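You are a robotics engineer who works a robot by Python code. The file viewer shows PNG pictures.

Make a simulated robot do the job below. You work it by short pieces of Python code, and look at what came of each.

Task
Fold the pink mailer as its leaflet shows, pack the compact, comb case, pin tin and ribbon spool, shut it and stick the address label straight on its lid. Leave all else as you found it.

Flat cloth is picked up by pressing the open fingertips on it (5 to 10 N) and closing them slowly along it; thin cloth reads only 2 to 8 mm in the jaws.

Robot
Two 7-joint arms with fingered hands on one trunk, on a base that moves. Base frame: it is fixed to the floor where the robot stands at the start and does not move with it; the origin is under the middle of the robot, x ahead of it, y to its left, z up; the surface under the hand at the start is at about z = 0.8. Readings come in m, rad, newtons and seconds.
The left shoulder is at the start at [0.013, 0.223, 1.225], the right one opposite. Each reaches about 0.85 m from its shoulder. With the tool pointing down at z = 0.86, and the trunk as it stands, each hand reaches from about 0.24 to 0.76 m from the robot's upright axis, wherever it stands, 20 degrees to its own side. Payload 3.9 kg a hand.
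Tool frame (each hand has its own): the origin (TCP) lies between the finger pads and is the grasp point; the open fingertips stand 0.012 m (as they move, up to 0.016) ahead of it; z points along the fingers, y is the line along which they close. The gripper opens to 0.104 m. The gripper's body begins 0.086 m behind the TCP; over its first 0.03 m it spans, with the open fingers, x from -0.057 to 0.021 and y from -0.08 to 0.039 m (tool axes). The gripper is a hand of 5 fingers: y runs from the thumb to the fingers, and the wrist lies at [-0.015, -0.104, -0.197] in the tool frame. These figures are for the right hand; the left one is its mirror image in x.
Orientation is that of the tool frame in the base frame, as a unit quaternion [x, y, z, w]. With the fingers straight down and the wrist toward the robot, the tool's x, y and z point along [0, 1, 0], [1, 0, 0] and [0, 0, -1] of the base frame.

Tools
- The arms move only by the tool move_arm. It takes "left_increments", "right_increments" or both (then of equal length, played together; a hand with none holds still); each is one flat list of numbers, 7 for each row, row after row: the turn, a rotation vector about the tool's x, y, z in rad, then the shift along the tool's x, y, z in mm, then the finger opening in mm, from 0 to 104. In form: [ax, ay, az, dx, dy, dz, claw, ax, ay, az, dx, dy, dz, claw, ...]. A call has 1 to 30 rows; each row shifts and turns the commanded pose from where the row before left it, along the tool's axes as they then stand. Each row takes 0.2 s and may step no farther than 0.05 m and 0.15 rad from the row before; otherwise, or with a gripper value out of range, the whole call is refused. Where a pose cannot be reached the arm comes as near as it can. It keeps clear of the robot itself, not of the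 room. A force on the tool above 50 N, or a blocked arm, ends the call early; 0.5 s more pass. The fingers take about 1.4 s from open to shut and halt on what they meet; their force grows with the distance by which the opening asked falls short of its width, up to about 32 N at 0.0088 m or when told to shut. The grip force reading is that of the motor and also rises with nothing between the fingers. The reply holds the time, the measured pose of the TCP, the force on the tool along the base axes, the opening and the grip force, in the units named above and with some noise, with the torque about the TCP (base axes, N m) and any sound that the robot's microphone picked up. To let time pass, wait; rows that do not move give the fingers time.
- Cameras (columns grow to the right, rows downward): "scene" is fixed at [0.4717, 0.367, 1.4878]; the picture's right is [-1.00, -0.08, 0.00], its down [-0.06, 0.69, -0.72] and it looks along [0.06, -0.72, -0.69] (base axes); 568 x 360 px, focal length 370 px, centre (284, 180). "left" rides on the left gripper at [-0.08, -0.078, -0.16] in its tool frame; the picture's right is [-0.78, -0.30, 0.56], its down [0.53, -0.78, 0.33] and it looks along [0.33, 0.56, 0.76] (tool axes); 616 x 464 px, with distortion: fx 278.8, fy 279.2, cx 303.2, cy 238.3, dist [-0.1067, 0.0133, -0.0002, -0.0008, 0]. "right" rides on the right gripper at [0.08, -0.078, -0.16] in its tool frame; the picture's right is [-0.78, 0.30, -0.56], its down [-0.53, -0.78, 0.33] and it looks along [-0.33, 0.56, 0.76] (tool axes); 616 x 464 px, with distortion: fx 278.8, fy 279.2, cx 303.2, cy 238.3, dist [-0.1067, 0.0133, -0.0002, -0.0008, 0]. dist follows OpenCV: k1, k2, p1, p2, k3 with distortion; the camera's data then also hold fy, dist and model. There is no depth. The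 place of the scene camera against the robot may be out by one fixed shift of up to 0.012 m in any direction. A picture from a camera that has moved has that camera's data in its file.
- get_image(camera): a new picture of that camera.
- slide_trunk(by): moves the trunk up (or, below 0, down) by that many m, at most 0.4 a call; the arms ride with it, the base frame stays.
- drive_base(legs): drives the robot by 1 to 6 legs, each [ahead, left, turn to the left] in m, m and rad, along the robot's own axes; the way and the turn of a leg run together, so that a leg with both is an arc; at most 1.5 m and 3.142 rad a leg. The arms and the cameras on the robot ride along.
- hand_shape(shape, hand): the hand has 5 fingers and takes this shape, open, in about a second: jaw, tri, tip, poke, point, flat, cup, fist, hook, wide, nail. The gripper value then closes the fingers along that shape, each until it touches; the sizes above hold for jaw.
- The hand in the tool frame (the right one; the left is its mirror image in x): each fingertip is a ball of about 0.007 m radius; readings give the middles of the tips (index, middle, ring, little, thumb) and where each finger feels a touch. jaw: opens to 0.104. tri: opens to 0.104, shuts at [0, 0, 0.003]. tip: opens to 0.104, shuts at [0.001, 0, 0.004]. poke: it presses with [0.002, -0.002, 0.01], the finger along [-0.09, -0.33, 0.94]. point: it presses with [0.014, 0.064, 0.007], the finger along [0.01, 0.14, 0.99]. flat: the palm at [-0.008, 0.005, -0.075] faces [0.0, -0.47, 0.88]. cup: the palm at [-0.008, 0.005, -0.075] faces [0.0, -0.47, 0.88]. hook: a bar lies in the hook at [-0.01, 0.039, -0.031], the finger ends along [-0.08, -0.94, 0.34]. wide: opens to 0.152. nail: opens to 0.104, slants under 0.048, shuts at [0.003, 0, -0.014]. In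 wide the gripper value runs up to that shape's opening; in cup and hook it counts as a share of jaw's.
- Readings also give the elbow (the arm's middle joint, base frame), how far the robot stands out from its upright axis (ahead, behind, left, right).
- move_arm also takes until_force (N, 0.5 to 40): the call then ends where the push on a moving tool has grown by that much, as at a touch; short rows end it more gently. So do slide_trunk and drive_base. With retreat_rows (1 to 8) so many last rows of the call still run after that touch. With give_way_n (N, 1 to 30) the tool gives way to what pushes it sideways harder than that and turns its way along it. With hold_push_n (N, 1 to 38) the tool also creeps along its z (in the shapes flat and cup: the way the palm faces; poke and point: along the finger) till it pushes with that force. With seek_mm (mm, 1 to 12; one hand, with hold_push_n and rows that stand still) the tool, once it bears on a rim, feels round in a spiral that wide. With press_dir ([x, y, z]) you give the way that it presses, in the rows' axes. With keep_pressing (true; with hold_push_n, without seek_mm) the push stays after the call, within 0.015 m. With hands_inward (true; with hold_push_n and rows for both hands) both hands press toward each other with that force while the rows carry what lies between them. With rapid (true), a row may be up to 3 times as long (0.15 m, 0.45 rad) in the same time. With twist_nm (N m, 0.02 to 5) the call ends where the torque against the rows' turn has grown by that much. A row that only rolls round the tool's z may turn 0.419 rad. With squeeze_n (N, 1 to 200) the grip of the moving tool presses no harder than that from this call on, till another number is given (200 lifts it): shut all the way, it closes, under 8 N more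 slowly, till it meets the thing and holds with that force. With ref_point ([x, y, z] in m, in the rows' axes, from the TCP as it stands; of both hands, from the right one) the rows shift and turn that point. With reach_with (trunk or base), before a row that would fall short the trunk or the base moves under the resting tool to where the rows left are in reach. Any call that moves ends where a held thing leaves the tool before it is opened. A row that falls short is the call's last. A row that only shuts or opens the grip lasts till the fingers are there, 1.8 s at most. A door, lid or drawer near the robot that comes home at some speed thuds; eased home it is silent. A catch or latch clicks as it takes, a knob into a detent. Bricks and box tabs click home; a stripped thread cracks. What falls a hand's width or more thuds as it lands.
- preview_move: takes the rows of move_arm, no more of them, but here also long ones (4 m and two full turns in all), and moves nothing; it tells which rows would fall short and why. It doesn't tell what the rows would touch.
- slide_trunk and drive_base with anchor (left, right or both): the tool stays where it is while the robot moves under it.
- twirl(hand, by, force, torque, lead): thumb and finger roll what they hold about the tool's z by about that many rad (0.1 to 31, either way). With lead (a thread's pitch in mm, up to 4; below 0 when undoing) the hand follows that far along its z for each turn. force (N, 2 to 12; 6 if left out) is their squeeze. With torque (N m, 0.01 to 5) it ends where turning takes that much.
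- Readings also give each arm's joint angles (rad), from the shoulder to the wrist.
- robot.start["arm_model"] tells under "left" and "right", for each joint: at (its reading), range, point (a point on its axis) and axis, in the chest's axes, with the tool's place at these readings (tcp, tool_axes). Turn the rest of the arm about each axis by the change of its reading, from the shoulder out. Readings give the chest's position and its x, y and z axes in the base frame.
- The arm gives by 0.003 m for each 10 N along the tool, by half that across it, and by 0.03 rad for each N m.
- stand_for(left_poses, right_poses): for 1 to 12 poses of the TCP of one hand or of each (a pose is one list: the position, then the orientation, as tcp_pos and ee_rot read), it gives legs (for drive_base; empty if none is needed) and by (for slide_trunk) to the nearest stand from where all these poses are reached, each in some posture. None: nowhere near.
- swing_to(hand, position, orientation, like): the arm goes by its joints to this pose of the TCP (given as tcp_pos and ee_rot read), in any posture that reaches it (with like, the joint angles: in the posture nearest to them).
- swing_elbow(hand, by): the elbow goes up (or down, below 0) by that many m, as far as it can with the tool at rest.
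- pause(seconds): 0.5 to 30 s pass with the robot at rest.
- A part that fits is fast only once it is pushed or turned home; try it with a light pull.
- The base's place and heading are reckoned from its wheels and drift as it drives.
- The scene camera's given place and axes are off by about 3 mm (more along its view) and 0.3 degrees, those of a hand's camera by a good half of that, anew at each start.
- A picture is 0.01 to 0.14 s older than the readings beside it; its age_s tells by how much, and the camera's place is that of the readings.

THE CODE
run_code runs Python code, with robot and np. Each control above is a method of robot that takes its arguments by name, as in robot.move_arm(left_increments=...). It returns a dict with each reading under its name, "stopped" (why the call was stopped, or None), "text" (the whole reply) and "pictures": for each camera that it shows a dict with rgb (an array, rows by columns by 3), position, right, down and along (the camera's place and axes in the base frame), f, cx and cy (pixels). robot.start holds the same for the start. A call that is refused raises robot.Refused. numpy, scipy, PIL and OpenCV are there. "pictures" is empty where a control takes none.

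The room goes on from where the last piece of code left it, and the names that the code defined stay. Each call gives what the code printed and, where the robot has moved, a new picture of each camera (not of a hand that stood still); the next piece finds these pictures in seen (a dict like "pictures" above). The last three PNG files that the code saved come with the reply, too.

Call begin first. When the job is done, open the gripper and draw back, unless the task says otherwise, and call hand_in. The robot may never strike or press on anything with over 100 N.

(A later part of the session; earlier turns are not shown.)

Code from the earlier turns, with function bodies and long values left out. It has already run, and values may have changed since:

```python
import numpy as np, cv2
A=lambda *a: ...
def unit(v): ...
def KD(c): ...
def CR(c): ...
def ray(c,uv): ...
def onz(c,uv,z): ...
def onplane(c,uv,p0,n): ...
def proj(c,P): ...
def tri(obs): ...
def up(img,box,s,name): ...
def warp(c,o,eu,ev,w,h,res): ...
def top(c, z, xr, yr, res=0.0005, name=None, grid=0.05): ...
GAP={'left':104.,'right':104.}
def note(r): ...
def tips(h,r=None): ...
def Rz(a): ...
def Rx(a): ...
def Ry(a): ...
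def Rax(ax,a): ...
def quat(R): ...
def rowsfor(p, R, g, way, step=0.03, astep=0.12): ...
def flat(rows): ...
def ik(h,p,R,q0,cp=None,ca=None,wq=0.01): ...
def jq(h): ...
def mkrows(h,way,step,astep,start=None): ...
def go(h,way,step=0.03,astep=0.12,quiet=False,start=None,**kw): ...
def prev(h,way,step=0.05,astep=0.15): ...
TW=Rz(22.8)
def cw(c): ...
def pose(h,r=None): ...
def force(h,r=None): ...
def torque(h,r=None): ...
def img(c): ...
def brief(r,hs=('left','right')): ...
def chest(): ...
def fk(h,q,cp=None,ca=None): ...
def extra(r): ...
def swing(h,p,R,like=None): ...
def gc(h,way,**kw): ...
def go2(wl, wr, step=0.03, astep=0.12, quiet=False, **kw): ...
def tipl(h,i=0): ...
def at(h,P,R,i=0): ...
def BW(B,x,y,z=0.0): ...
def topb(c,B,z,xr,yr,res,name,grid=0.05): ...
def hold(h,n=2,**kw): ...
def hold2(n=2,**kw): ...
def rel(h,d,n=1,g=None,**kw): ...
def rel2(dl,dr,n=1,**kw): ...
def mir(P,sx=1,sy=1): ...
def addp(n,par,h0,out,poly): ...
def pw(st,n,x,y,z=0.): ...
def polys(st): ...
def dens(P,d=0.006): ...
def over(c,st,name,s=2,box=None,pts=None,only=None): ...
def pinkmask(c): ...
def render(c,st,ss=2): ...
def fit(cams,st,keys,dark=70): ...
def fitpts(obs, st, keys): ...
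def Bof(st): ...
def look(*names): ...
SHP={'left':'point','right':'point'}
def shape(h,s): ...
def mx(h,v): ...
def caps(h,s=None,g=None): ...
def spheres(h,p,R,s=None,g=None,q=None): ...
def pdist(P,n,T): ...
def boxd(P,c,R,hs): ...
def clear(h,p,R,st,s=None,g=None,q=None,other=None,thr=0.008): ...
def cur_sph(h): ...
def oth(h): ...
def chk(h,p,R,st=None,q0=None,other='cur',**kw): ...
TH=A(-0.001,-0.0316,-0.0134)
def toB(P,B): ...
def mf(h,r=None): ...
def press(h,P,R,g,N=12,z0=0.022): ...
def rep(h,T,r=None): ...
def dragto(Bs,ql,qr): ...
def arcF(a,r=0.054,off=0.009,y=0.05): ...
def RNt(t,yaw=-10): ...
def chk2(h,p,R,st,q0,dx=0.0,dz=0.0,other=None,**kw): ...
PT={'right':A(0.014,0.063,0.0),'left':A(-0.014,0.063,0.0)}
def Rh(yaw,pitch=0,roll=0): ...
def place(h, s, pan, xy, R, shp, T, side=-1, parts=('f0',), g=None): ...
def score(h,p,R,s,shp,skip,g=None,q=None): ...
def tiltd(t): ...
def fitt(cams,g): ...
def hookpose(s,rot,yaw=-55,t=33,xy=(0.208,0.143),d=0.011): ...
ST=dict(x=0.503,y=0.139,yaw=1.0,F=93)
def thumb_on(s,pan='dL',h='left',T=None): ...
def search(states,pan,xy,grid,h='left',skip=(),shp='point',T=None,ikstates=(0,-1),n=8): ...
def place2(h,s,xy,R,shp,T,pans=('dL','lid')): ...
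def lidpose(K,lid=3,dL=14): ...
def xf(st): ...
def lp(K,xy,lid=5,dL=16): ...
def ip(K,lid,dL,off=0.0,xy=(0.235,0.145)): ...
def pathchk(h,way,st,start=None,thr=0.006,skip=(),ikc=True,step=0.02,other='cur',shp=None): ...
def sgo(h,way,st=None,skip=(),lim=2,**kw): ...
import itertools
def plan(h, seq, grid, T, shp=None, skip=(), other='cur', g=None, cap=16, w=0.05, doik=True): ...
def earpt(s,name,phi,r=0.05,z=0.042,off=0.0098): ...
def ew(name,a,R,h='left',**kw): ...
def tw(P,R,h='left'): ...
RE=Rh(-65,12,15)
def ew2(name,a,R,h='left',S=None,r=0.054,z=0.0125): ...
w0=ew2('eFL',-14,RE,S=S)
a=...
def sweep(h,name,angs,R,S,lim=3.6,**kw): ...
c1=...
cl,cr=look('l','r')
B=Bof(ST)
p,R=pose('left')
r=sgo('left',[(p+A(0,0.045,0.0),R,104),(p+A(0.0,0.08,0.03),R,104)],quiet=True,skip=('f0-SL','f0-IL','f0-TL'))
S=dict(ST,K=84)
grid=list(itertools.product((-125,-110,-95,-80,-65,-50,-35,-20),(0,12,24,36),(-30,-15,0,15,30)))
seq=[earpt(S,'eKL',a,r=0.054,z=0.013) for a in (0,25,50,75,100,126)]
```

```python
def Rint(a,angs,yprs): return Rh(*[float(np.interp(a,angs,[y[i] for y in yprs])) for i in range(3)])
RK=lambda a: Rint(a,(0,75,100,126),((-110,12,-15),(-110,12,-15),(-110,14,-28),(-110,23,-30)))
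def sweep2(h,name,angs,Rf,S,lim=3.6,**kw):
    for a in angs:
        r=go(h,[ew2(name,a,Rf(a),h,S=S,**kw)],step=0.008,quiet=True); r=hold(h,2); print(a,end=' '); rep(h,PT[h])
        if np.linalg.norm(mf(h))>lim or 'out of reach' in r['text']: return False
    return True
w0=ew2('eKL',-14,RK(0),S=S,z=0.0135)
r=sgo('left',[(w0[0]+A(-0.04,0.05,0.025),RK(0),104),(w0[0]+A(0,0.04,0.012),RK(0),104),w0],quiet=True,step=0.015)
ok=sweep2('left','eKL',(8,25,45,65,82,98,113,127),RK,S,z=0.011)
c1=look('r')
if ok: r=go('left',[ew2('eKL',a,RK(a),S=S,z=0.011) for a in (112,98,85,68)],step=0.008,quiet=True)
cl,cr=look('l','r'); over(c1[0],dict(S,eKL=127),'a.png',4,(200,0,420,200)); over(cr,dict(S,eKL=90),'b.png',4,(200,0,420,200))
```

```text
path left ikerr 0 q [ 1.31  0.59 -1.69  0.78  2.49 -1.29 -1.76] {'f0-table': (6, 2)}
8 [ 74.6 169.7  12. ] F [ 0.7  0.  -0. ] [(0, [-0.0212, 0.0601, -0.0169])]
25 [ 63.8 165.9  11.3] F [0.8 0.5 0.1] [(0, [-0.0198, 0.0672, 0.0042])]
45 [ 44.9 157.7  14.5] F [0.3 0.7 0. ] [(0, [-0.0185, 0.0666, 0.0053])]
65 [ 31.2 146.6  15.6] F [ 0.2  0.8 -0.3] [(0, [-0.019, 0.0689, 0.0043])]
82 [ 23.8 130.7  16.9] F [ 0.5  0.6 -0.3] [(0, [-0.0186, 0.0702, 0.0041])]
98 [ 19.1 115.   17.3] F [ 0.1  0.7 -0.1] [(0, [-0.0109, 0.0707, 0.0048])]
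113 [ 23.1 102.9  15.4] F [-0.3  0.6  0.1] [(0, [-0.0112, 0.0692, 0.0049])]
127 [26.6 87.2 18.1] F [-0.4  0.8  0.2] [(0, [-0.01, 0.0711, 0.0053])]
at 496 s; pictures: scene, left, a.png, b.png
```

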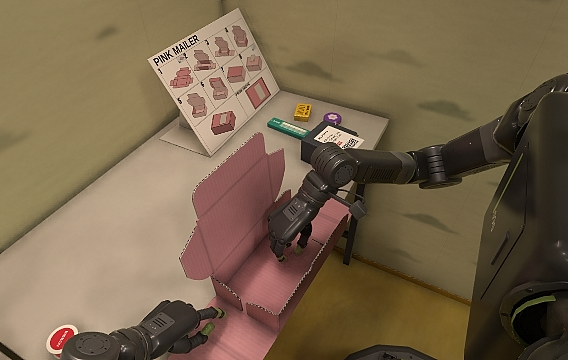

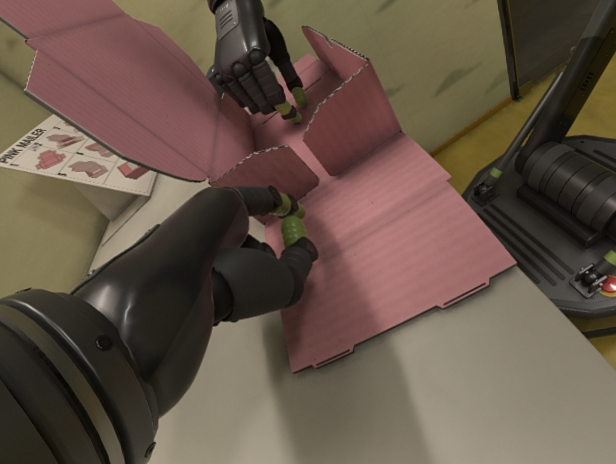

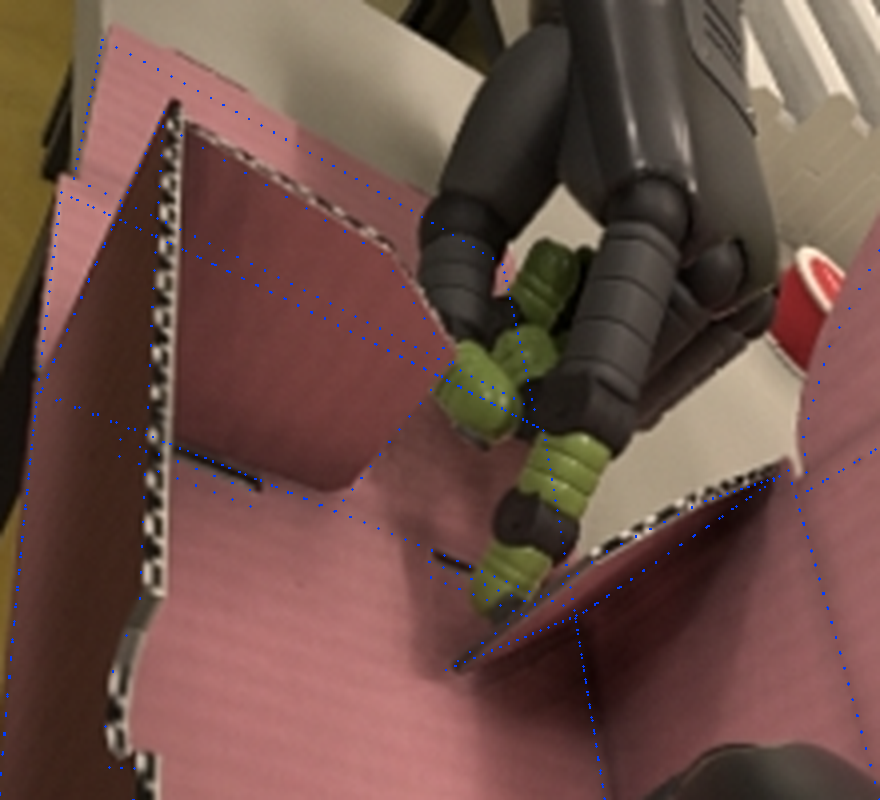

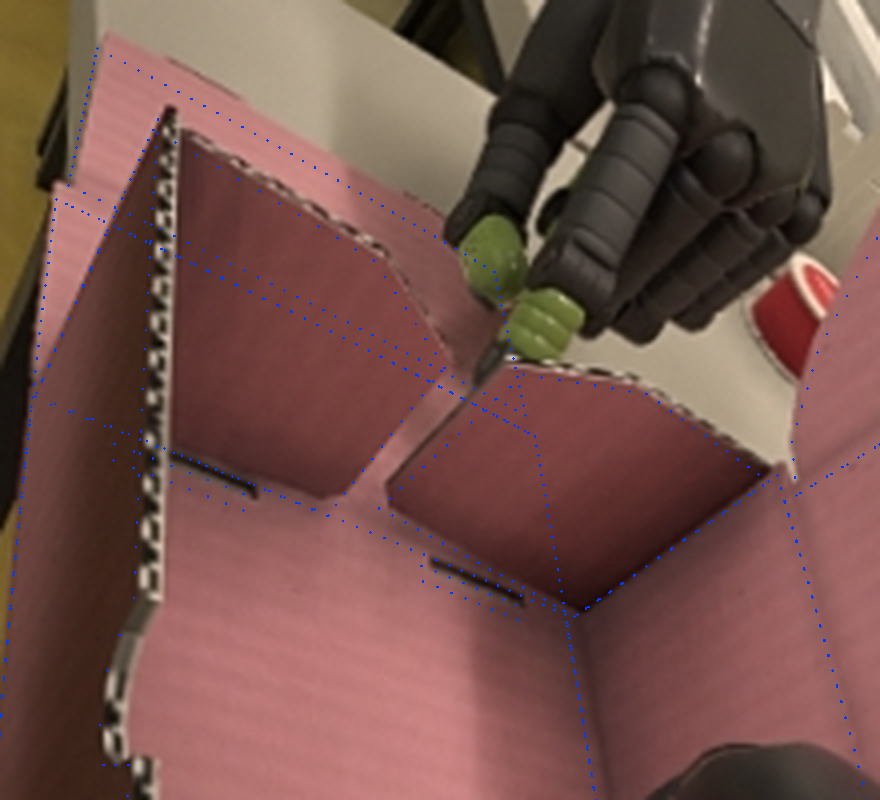

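```python
ST.update(eKL=92,K=84)
p,R=pose('left'); r=sgo('left',[(p+A(0,0.05,0.01),R,104),(p+A(-0.03,0.07,0.12),Rh(-75,5,0),104)],quiet=True,skip=('f0-SL',))
r=rel('right',(0,0,0.03),2)
r=sgo('right',[(BW(B,-0.01,-0.06,0.11),Rh(60,0),24),(BW(B,-0.03,-0.2,0.13),Rh(60,0),24)],quiet=True)
shape('left','tip'); shape('right','point')
cl,cr,cs=look('l','r','s'); g=fit([cl,cs,cr],ST,['x','y','yaw','K','lid']); print(g)
RHL=Rh(-60,0); PH=BW(B,-0.005,0.025)
r=sgo('left',[(BW(B,-0.01,0.16,0.13),RHL,24),(PH+A(0,0,0.12),RHL,24),(PH+A(0,0,0.04),RHL,24)],quiet=True)
press('left',PH,RHL,24,26)
over(cl,g,'a.png'); over(cr,g,'b.png')
```

```text
path left ikerr 0 q [ 1.49  1.23 -1.62  1.75  2.12 -0.96 -1.03] {}
   path right ikerr 0 q [ 0.4   0.86 -0.23  2.27  1.3  -1.5  -0.21] {}
left tip tips [[-0.0013, 0.0569, 0.003], [0.0087, -0.0038, -0.0485], [0.025, -0.0083, -0.0565], [0.0368, -0.0089, -0.0637], [-0.0017, -0.0519, 0.0037]]
right point tips [[0.014, 0.0664, -0.0014], [-0.0098, -0.0078, -0.0522], [-0.0262, -0.0109, -0.0551], [-0.0382, -0.0093, -0.0617], [0.018, 0.0328, -0.0264]]
{'x': 0.5103, 'y': 0.1367, 'yaw': -4.0249, 'F': 89, 'K': 86.4372, 'lid': 0.4586, 'dL': 11, 'eFL': 92, 'eKL': 92}
   path left ikerr 0 q [ 1.41  0.65 -1.8   1.98  0.98 -0.73  0.5 ] {}
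t=511.8 stop=None
  l p=[0.5055 0.163  0.8143] F=[-3.6  5.8 25.5] T=[ 0.46  0.37 -0.02] gap=22.6 gf=0.1 el=[0.39 0.54 1.11]
    [None, None, None, None, [-0.0035, -0.021, 0.011]]
at 512 s; pictures: scene, right, left, a.png, b.png
```

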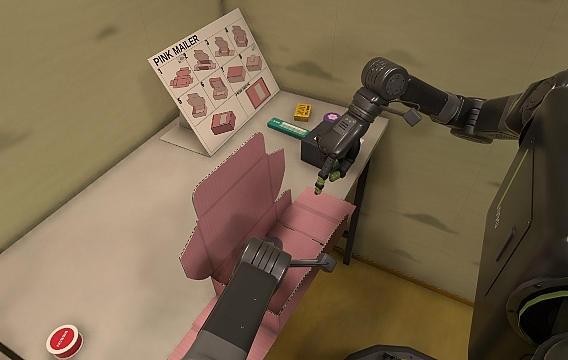

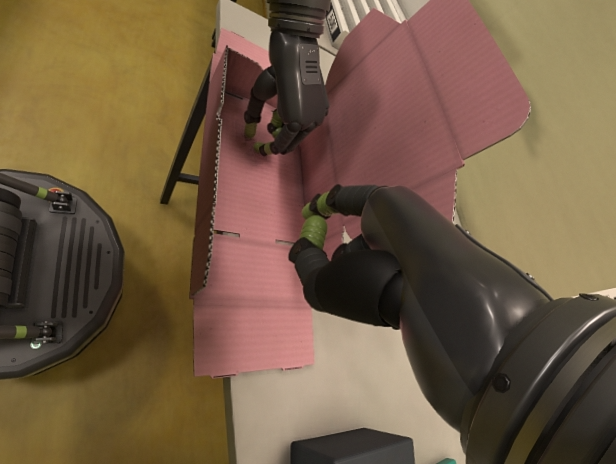

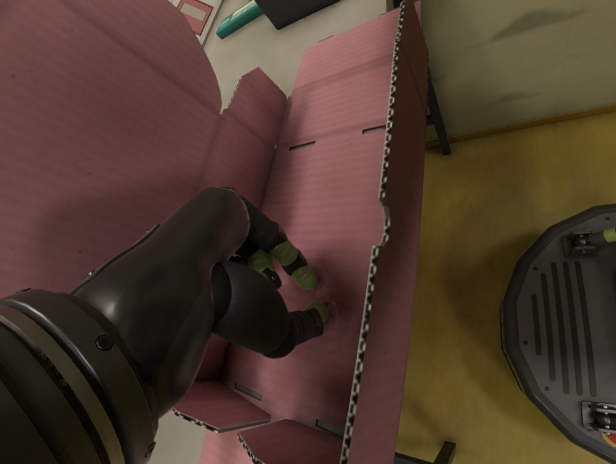

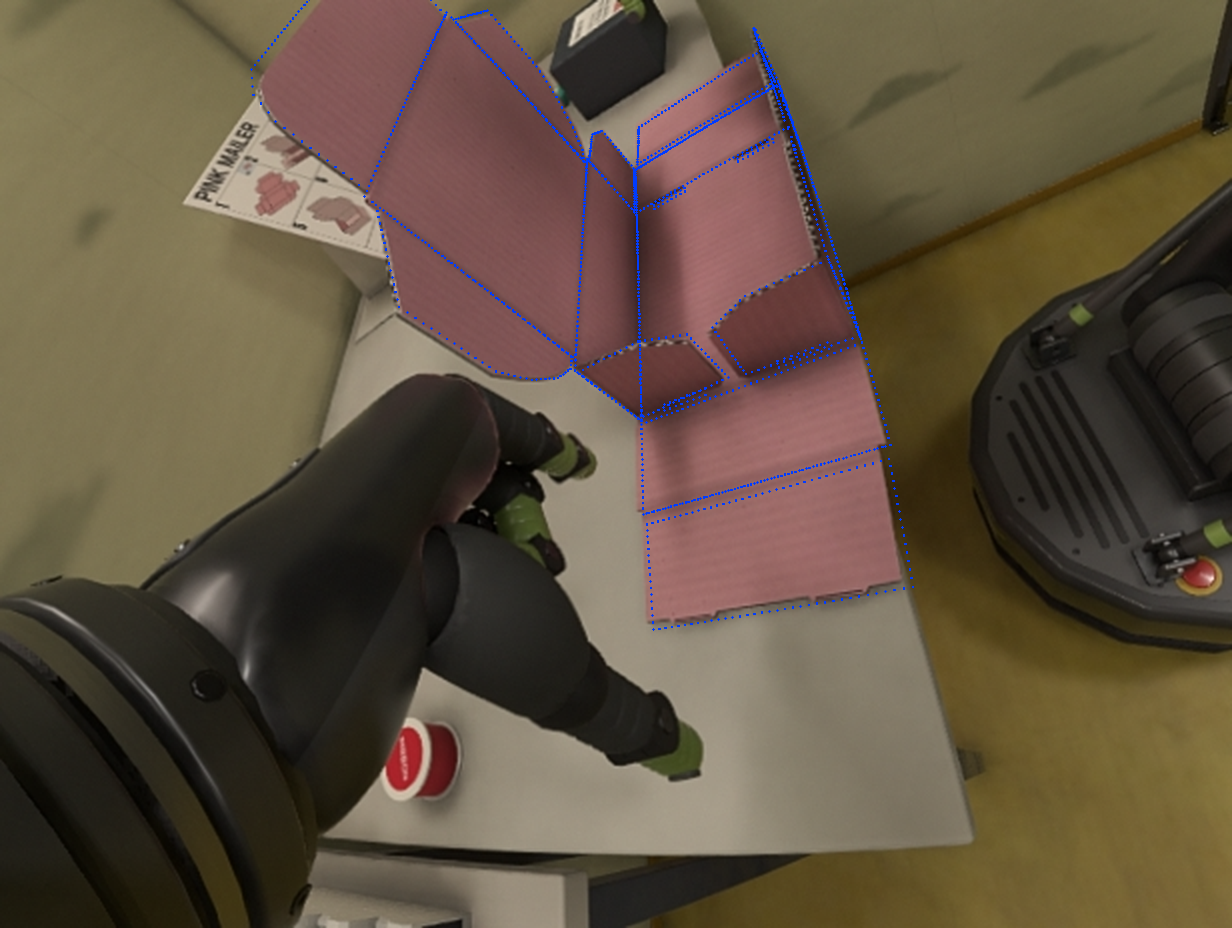

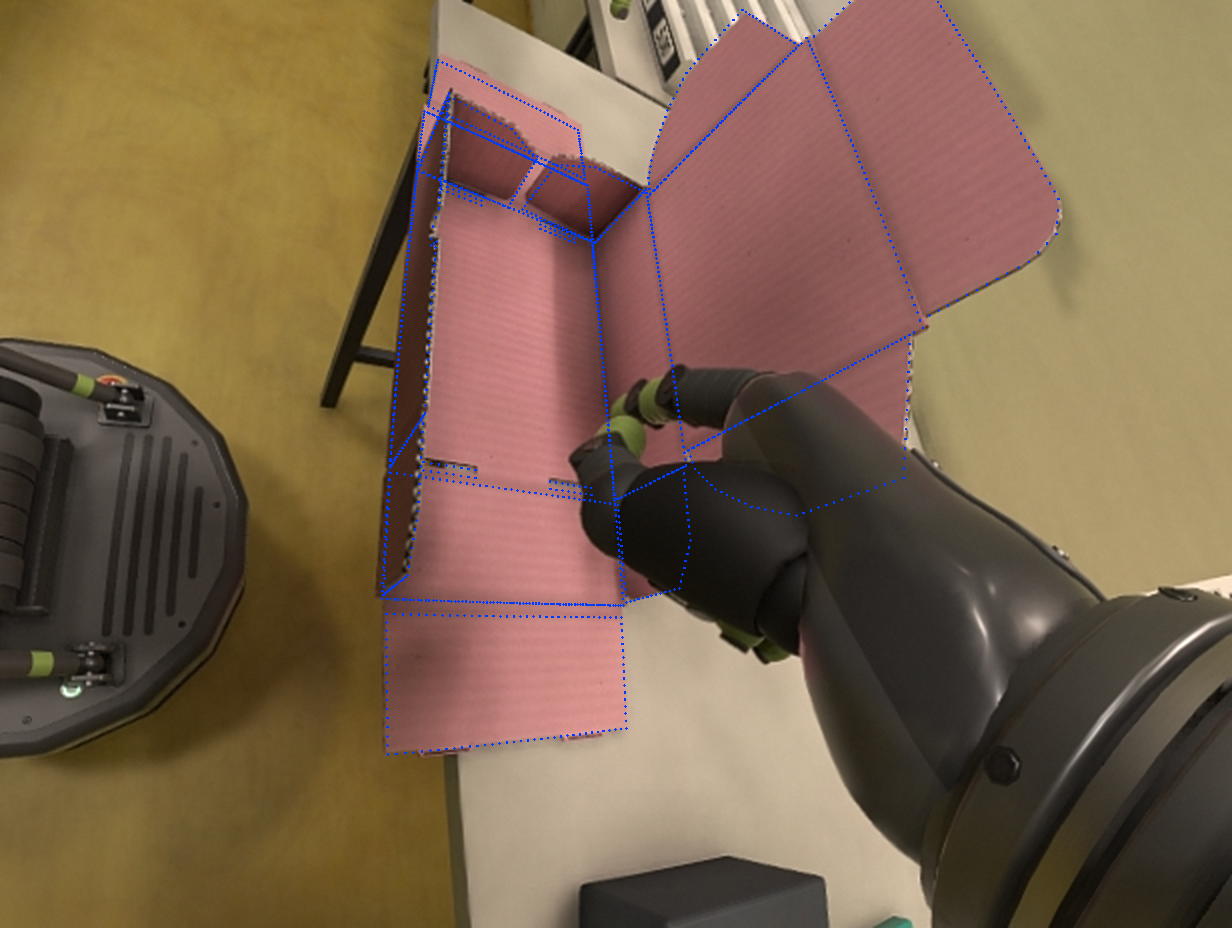

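```python
ST.update(x=0.5103,y=0.139,yaw=-4.1,K=86,lid=0); B=Bof(ST); S=dict(ST)
RE=Rh(62,12,-15)
for a in (0,45,90,127):
    w=ew2('eFR',a,RE,'right',S=S); chk('right',w[0],w[1],dict(S,eFR=a),thr=0.01)
w0=ew2('eFR',-14,RE,'right',S=S)
r=sgo('right',[(w0[0]+A(-0.012,-0.01,0.09),RE,104),w0],quiet=True,step=0.015)
ok=sweep2('right','eFR',(8,25,45,65,82,98,113,126),lambda a:RE,S)
if ok: r=go('right',[ew2('eFR',a,RE,'right',S=S) for a in (112,98,85,68)],step=0.008,quiet=True)
cl,cr=look('l','r'); over(cl,dict(S,eFR=90),'a.png',4,(230,0,450,200))
```

```text
p [ 0.414 -0.085  0.802] ik 0.0mm 0.0deg [-0.19  0.78 -0.01  2.07  1.46 -1.21 -1.09] el [ 0.1  -0.32  0.95] {'f0-eFR': 2, 'f0-SR': 8}
  p [ 0.456 -0.08   0.803] ik 0.0mm 0.0deg [-0.    0.77 -0.13  1.96  1.46 -1.21 -1.07] el [ 0.14 -0.32  0.94] {'f0-eFR': 2, 'f0-SR': 6, 'f0-table': 8}
  p [ 0.481 -0.046  0.804] ik 0.0mm 0.0deg [ 0.14  0.73 -0.27  1.91  1.4  -1.19 -0.99] el [ 0.18 -0.3   0.94] {'f0-base': 8, 'f0-eFR': 2, 'f0-SR': 6, 'f0-table': 8}
  p [ 0.478 -0.011  0.803] ik 0.0mm 0.0deg [ 0.18  0.7  -0.36  1.95  1.32 -1.15 -0.9 ] el [ 0.19 -0.29  0.93] {'f0-base': 6, 'f0-eFR': 2, 'f0-table': 8}
   path right ikerr 0 q [-0.24  0.76  0.02  2.11  1.44 -1.21 -1.08] {}
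8 [ -77.7 -168.1   13.3] F [-0.7  0.2 -0.2] [(0, [0.0071, 0.0626, 0.0001])]
25 [ -60.3 -167.6   12.2] F [-1.3 -0.3 -0.2] [(0, [0.01, 0.0701, 0.0047])]
45 [ -42.5 -157.1   12.5] F [-0.6 -0.5  0. ] [(0, [0.0102, 0.0687, 0.0053])]
65 [ -31.1 -145.5   11.7] F [-0.2 -0.8 -0.2] [(0, [0.0104, 0.0693, 0.0053])]
82 [ -23.  -130.5   13.6] F [-0.1 -0.7 -0.1] [(0, [0.0098, 0.0698, 0.0051])]
98 [ -19.4 -115.4   14. ] F [ 0.1 -0.5 -0.4] [(0, [0.0191, 0.07, 0.005])]
113 [ -21.1 -102.2   14.7] F [ 0.1 -0.6 -0.3] [(0, [0.0187, 0.0695, 0.0051])]
126 [-25.  -89.3  12.9] F [ 0.2 -0.4  0.2] [(0, [0.0181, 0.0679, 0.0047])]
at 534 s; pictures: scene, right, left, a.png
```

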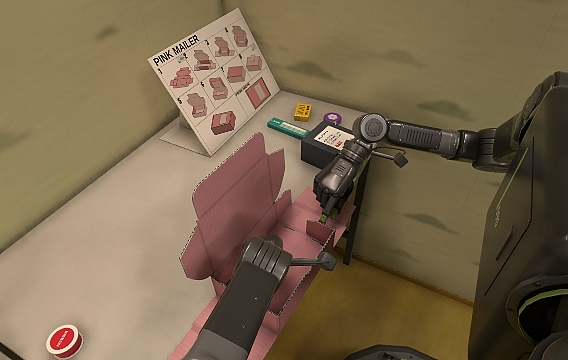

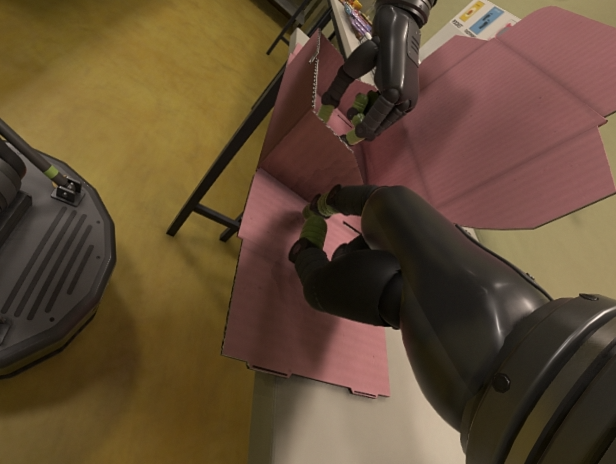

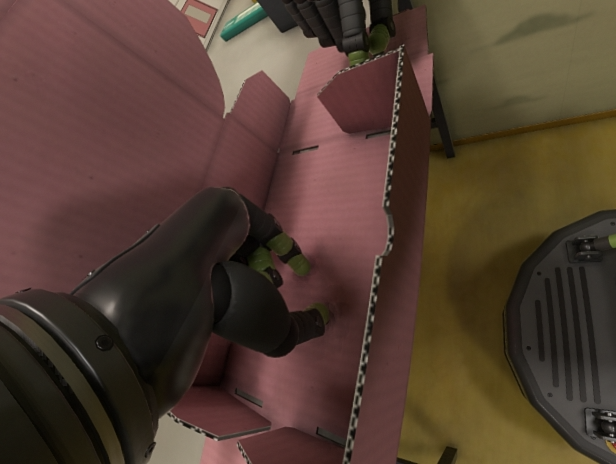

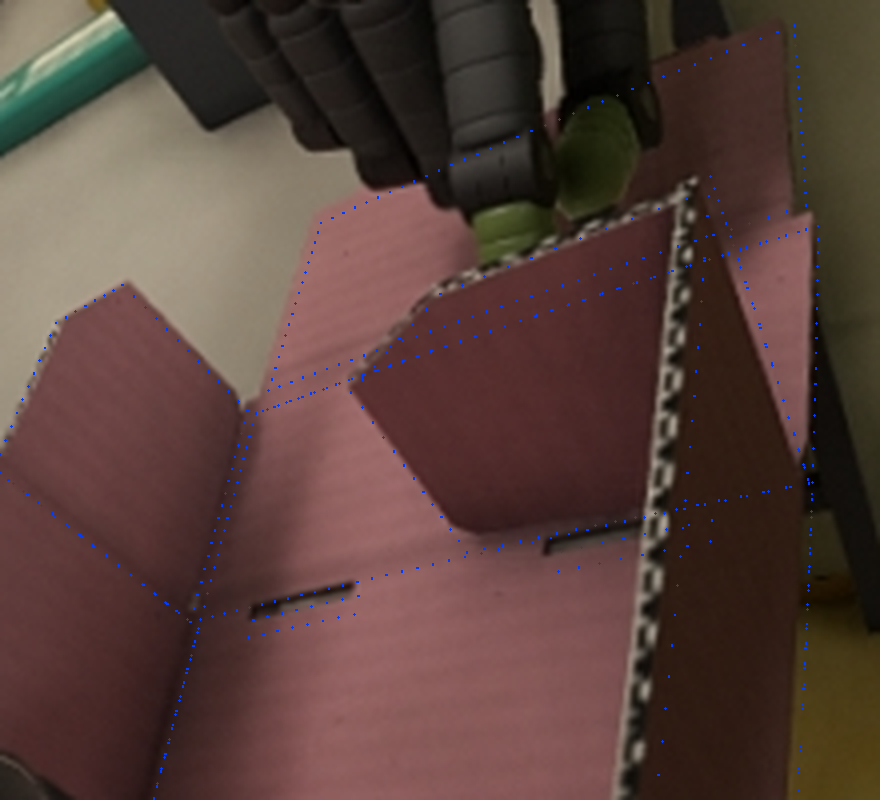

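```python
ST.update(eFR=91); S=dict(ST)
p,R=pose('right'); r=sgo('right',[(p+A(0,-0.04,0.005),R,104),(p+A(0.01,-0.05,0.03),R,104)],quiet=True,skip=('f0-SR','f0-IR','f0-TR'))
RK=lambda a: Rint(a,(0,75,100,126),((102,12,15),(102,12,15),(102,14,28),(102,23,30)))
for a in (0,45,90,110,127):
    w=ew2('eKR',a,RK(a),'right',S=S); chk('right',w[0],w[1],dict(S,eKR=a),thr=0.012)
w0=ew2('eKR',-14,RK(0),'right',S=S,z=0.0135)
r=sgo('right',[(w0[0]+A(-0.04,-0.04,0.035),RK(0),104),(w0[0]+A(0,-0.03,0.02),RK(0),104),w0],quiet=True,step=0.015)
ok=sweep2('right','eKR',(8,25,45,65,82,98,113,126),RK,S,z=0.012)
if ok: r=go('right',[ew2('eKR',a,RK(a),'right',S=S,z=0.012) for a in (112,98,85,68)],step=0.008,quiet=True)
cl,cr=look('l','r'); over(cl,dict(S,eKR=90),'a.png',4,(200,0,420,200))
```

```text
path right ikerr 0 q [ 0.08  0.83 -0.09  1.89  1.57 -1.29 -1.09] {}
  p [ 0.594 -0.096  0.8  ] ik 0.0mm 0.0deg [ 0.64  0.56 -0.36  1.19  1.5  -1.56 -1.37] el [ 0.31 -0.26  0.96] {'f0-eKR': 2, 'thumb-eKR': 11, 'f0-SR': 8, 'wrist-disp': 5, 'f0-table': 6}
  p [ 0.553 -0.085  0.803] ik 0.0mm 0.0deg [ 0.5   0.62 -0.34  1.42  1.53 -1.52 -1.27] el [ 0.27 -0.27  0.95] {'f0-eKR': 2, 'f0-SR': 7, 'wrist-disp': 11, 'f0-table': 9}
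  p [ 0.525 -0.048  0.804] ik 0.0mm 0.0deg [ 0.37  0.63 -0.32  1.64  1.48 -1.39 -1.04] el [ 0.24 -0.28  0.93] {'f0-base': 10, 'f0-eKR': 2, 'f0-SR': 9, 'f0-table': 11}
  p [ 0.519 -0.028  0.8  ] ik 0.0mm 0.0deg [ 0.3   0.6  -0.3   1.67  1.47 -1.31 -0.95] el [ 0.23 -0.27  0.92] {'f0-base': 9, 'f0-eKR': 2, 'f0-table': 11}
  p [ 0.523 -0.011  0.794] ik 0.0mm 0.0deg [ 0.3   0.55 -0.29  1.6   1.53 -1.29 -0.98] el [ 0.23 -0.26  0.91] {'f0-base': 8, 'f0-eKR': 2, 'f0-table': 10}
   path right ikerr 0 q [ 0.69  0.55 -0.41  1.12  1.52 -1.55 -1.39] {}
8 [  77.4 -167.7   11.8] F [ 0.2  0.1 -0.1] None
25 [  62.2 -165.2   13.5] F [1.2 0.1 0. ] [(0, [0.0195, 0.0671, 0.0042])]
45 [  46. -158.   15.] F [ 0.5 -0.7  0. ] [(0, [0.019, 0.0695, 0.0061])]
65 [  28.5 -146.4   14.8] F [ 0.5 -0.6 -0.1] [(0, [0.0191, 0.0671, 0.0064])]
82 [  24.3 -129.5   15.2] F [ 0.2 -0.8  0. ] [(0, [0.0192, 0.069, 0.0062])]
98 [  19.  -115.6   17.4] F [ 0.  -0.8 -0.2] [(0, [0.0095, 0.0694, 0.0057])]
113 [  22.3 -100.8   13.8] F [ 0.2 -1.   0.4] [(0, [0.01, 0.0695, 0.0048])]
126 [ 26.  -90.1  15.5] F [-0.6 -0.6  0.5] [(0, [0.0103, 0.0665, 0.0045])]
at 558 s; pictures: scene, right, left, a.png
```

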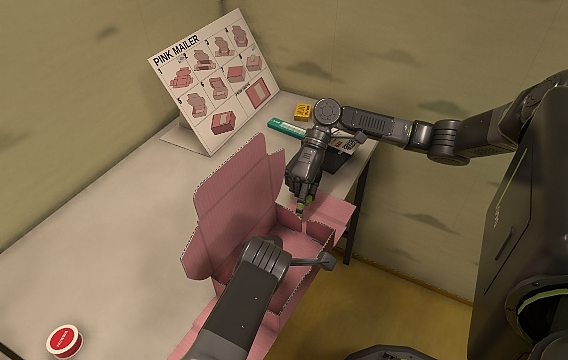

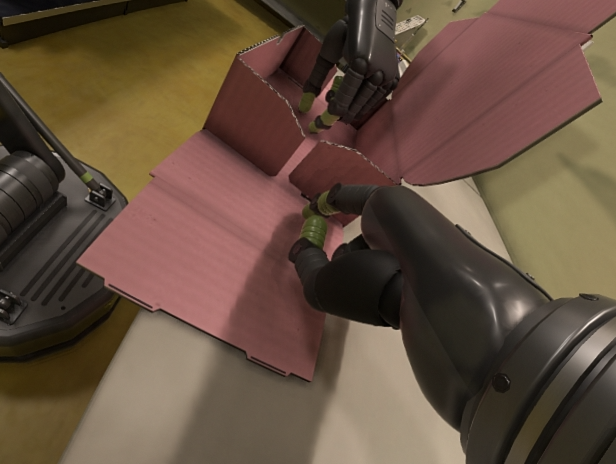

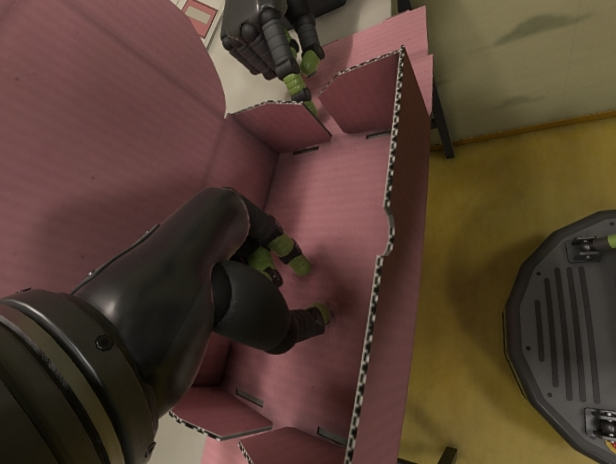

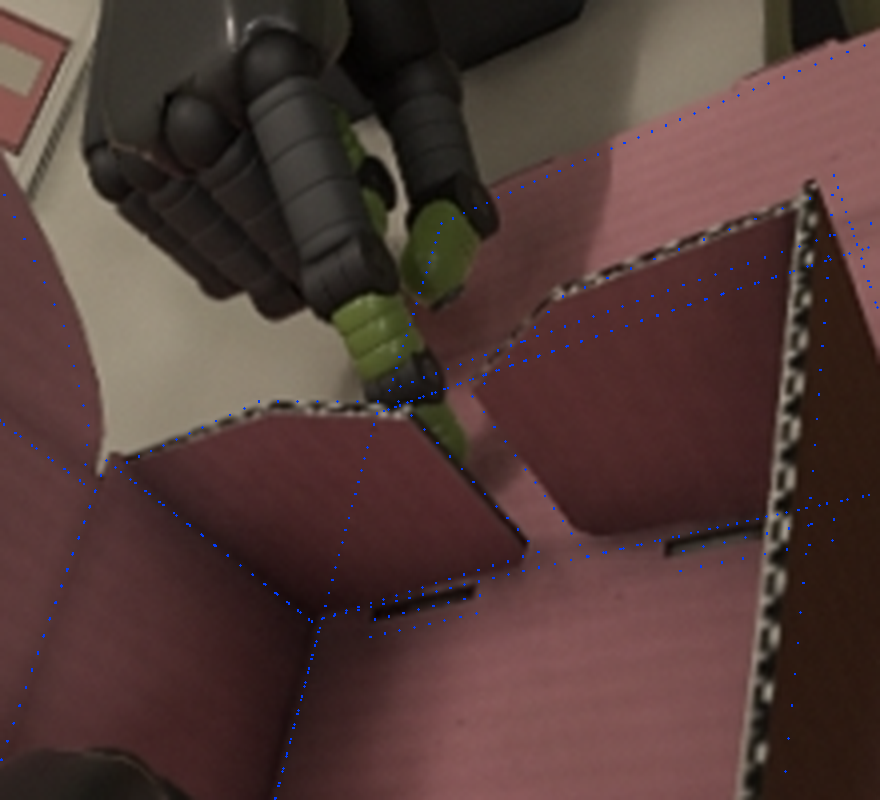

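```python
ST.update(eKR=91)
p,R=pose('right'); r=sgo('right',[(p+A(0,-0.04,0.015),R,104),(p+A(-0.05,-0.05,0.10),Rh(80,8,10),104)],quiet=True,skip=('f0-SR',))
shape('right','nail')
THR=A(0.001,-0.0316,-0.0134)
def sidehook(h,a,x=-0.058,yaw=None,T=4,d=0.011,r=0.243):
    sg=-1 if h=='right' else 1; n='R' if h=='right' else 'L'
    s=dict(ST); s['S'+n]=a; s['T'+n]=T if a>3 else 0; s['I'+n]=0
    R=Rh(-sg*(float(np.interp(a,(0,90),(66,78))) if yaw is None else yaw),float(np.interp(a,(0,30,60,90),(33,26,16,10))))
    return (pw(s,'I'+n,x,sg*r,-d)-R@(THR if h=='right' else TH),R,48),s
q=None
for a in (-2,15,35,55,75,90):
    w,s=sidehook('right',a); q=chk('right',w[0],w[1],s,q,g=48,thr=0.012)
cl,cr=look('l','r'); over(cr,ST,'a.png')
```

```text
path right ikerr 0 q [ 0.24  0.9  -0.08  1.97  1.57 -1.39 -0.75] {}
right nail tips [[-0.0006, 0.058, 0.0022], [-0.0087, -0.005, -0.0477], [-0.024, -0.0079, -0.0575], [-0.036, -0.009, -0.0631], [0.0023, -0.0546, 0.003]]
    > left_still pressing with: 26
    > left_touch: [[-0.0029, 0.0211, 0.0117], -, -, -, [-0.0038, -0.0233, 0.0115]]
  p [ 0.45  -0.068  0.793] ik 0.0mm 0.0deg [-0.23  0.54  0.12  1.85  1.72 -1.14 -1.35] el [ 0.08 -0.26  0.9 ] {'f0-SR': 10, 'f0-TR': 9, 'f0-IR': 9, 'thenar-IR': 9, 'thumb-IR': -2, 'f0-table': 9}
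  p [ 0.449 -0.066  0.832] ik 0.0mm 0.0deg [-0.19  0.62  0.12  1.98  1.67 -1.16 -1.17] el [ 0.09 -0.28  0.92] {'thenar-IR': 10, 'thumb-IR': 4}
  p [ 0.449 -0.049  0.87 ] ik 0.0mm 0.0deg [-0.09  0.69  0.06  2.1   1.58 -1.21 -0.94] el [ 0.12 -0.3   0.93] {'thumb-IR': 4}
  p [ 0.449 -0.019  0.899] ik 0.0mm 0.0deg [ 0.1   0.7  -0.08  2.19  1.44 -1.31 -0.7 ] el [ 0.17 -0.3   0.93] {'thumb-IR': 3}
  p [0.45  0.02  0.917] ik 0.0mm 0.0deg [ 0.29  0.63 -0.25  2.23  1.32 -1.42 -0.52] el [ 0.22 -0.28  0.93] {'thumb-IR': 2}
  p [0.452 0.053 0.922] ik 0.0mm 0.0deg [ 0.41  0.55 -0.38  2.22  1.24 -1.49 -0.43] el [ 0.26 -0.25  0.92] {'thumb-IR': 1, 'curl-IR': 12}
at 561 s; pictures: scene, right, a.png
```

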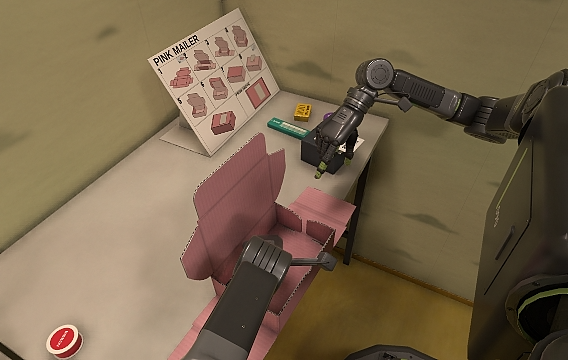

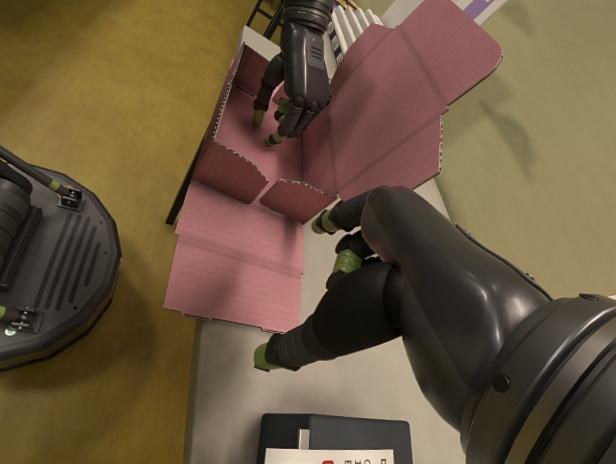

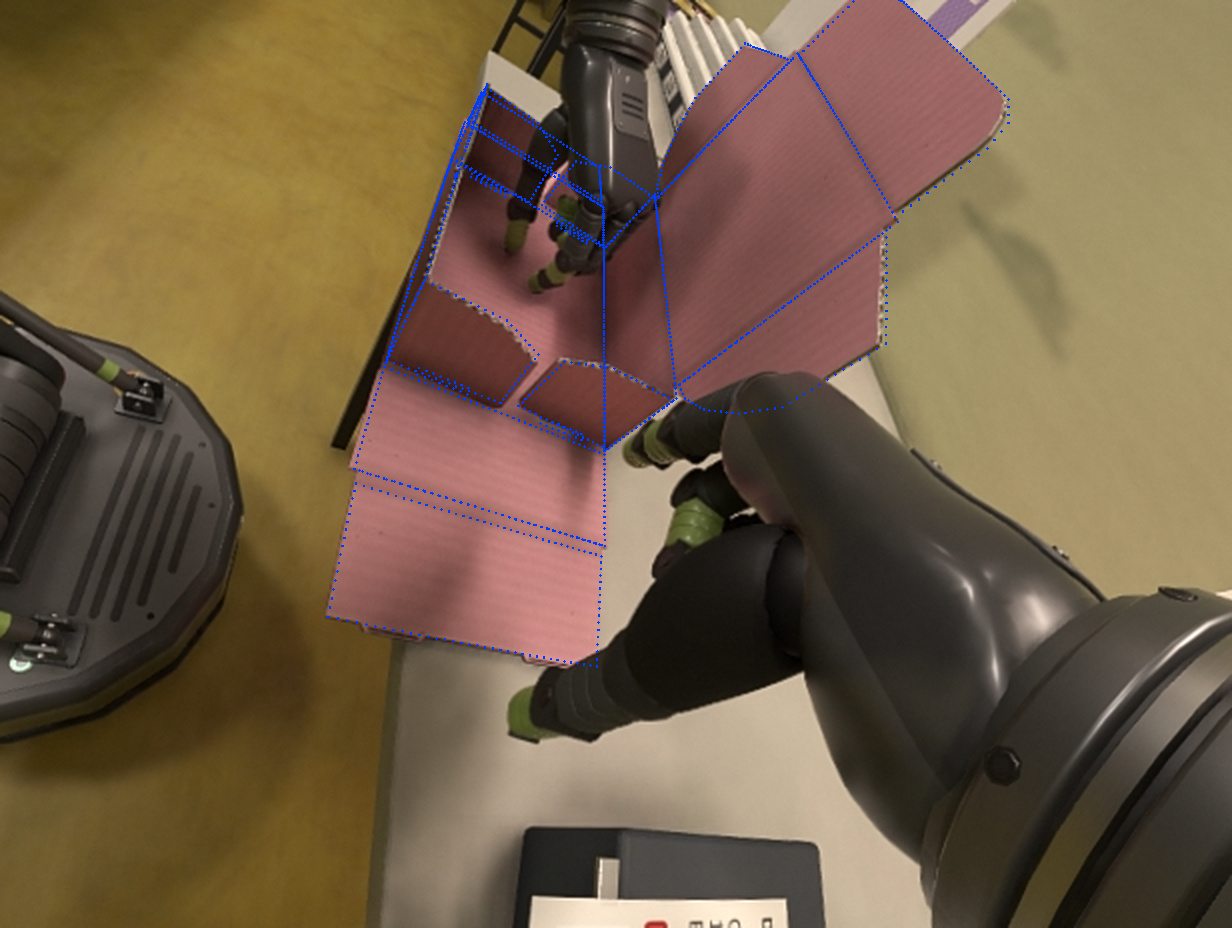

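```python
import inspect
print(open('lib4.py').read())
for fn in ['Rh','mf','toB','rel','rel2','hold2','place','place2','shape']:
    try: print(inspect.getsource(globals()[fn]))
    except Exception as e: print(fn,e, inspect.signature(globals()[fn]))
l,r_,s_=look('l','r','s')
over(r_,ST,'a.png',2); over(l,ST,'b.png',2); over(s_,ST,'c.png',2)
print(ST,B,GAP,SHP)
```

```text
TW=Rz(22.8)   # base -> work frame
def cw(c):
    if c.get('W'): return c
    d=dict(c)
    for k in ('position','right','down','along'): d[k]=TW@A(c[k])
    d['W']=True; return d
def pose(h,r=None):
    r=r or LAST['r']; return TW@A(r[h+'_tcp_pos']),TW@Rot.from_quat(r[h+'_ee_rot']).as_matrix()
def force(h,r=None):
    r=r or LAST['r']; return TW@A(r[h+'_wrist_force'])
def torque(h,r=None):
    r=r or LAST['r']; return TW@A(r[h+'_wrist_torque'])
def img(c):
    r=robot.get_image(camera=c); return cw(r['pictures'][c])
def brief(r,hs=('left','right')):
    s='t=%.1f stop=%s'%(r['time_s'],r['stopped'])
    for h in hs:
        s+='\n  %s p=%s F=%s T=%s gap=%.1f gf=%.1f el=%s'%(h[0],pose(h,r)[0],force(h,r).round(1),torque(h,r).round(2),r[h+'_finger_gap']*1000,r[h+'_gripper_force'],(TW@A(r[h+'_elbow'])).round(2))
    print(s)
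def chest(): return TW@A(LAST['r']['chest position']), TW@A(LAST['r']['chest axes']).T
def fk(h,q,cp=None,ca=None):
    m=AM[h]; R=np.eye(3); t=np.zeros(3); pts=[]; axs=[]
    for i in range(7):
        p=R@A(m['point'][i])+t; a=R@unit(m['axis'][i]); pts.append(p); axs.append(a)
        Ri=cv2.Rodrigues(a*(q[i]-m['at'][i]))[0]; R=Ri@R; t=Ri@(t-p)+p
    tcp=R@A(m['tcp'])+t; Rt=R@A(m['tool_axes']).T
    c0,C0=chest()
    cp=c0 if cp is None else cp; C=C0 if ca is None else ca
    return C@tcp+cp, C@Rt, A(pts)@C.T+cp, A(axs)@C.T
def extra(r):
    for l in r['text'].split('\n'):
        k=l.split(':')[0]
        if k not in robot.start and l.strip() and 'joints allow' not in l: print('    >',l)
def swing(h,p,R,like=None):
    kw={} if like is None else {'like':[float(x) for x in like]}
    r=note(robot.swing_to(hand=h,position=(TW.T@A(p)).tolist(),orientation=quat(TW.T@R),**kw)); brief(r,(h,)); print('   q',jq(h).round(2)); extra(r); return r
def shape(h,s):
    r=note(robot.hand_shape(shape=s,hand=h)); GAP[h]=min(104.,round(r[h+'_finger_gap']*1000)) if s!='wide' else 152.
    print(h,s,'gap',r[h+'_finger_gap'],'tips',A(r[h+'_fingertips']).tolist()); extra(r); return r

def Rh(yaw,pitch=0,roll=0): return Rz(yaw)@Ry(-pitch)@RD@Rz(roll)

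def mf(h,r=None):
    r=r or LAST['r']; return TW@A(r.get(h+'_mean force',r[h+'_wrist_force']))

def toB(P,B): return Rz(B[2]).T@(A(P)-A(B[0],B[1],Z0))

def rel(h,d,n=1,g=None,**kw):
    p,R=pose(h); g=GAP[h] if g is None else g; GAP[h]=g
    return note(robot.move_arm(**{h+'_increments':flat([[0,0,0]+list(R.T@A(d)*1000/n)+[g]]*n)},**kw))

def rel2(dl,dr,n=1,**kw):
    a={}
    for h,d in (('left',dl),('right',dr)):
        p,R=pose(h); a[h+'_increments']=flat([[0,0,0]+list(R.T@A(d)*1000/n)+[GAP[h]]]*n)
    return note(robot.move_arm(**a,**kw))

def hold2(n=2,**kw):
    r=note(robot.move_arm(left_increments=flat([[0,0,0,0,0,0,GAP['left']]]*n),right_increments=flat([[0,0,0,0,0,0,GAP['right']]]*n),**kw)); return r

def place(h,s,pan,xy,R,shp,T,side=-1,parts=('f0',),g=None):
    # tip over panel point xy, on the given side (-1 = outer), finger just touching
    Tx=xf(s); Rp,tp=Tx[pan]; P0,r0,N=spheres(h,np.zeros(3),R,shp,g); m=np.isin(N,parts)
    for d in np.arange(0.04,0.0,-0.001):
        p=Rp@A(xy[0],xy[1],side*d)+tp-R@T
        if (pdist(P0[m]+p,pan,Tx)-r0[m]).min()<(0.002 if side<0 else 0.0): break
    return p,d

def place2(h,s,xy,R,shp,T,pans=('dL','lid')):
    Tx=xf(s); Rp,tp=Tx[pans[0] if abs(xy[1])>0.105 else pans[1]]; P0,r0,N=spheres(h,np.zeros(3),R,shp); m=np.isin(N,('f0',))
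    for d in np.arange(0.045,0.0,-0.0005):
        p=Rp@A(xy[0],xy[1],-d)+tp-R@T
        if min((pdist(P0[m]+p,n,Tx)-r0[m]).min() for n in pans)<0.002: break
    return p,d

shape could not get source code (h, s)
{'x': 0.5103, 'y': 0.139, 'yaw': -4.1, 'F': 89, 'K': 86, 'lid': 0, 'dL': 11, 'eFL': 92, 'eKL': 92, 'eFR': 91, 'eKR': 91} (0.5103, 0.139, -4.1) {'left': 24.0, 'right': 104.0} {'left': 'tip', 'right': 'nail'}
at 561 s; pictures: a.png, b.png, c.png
```

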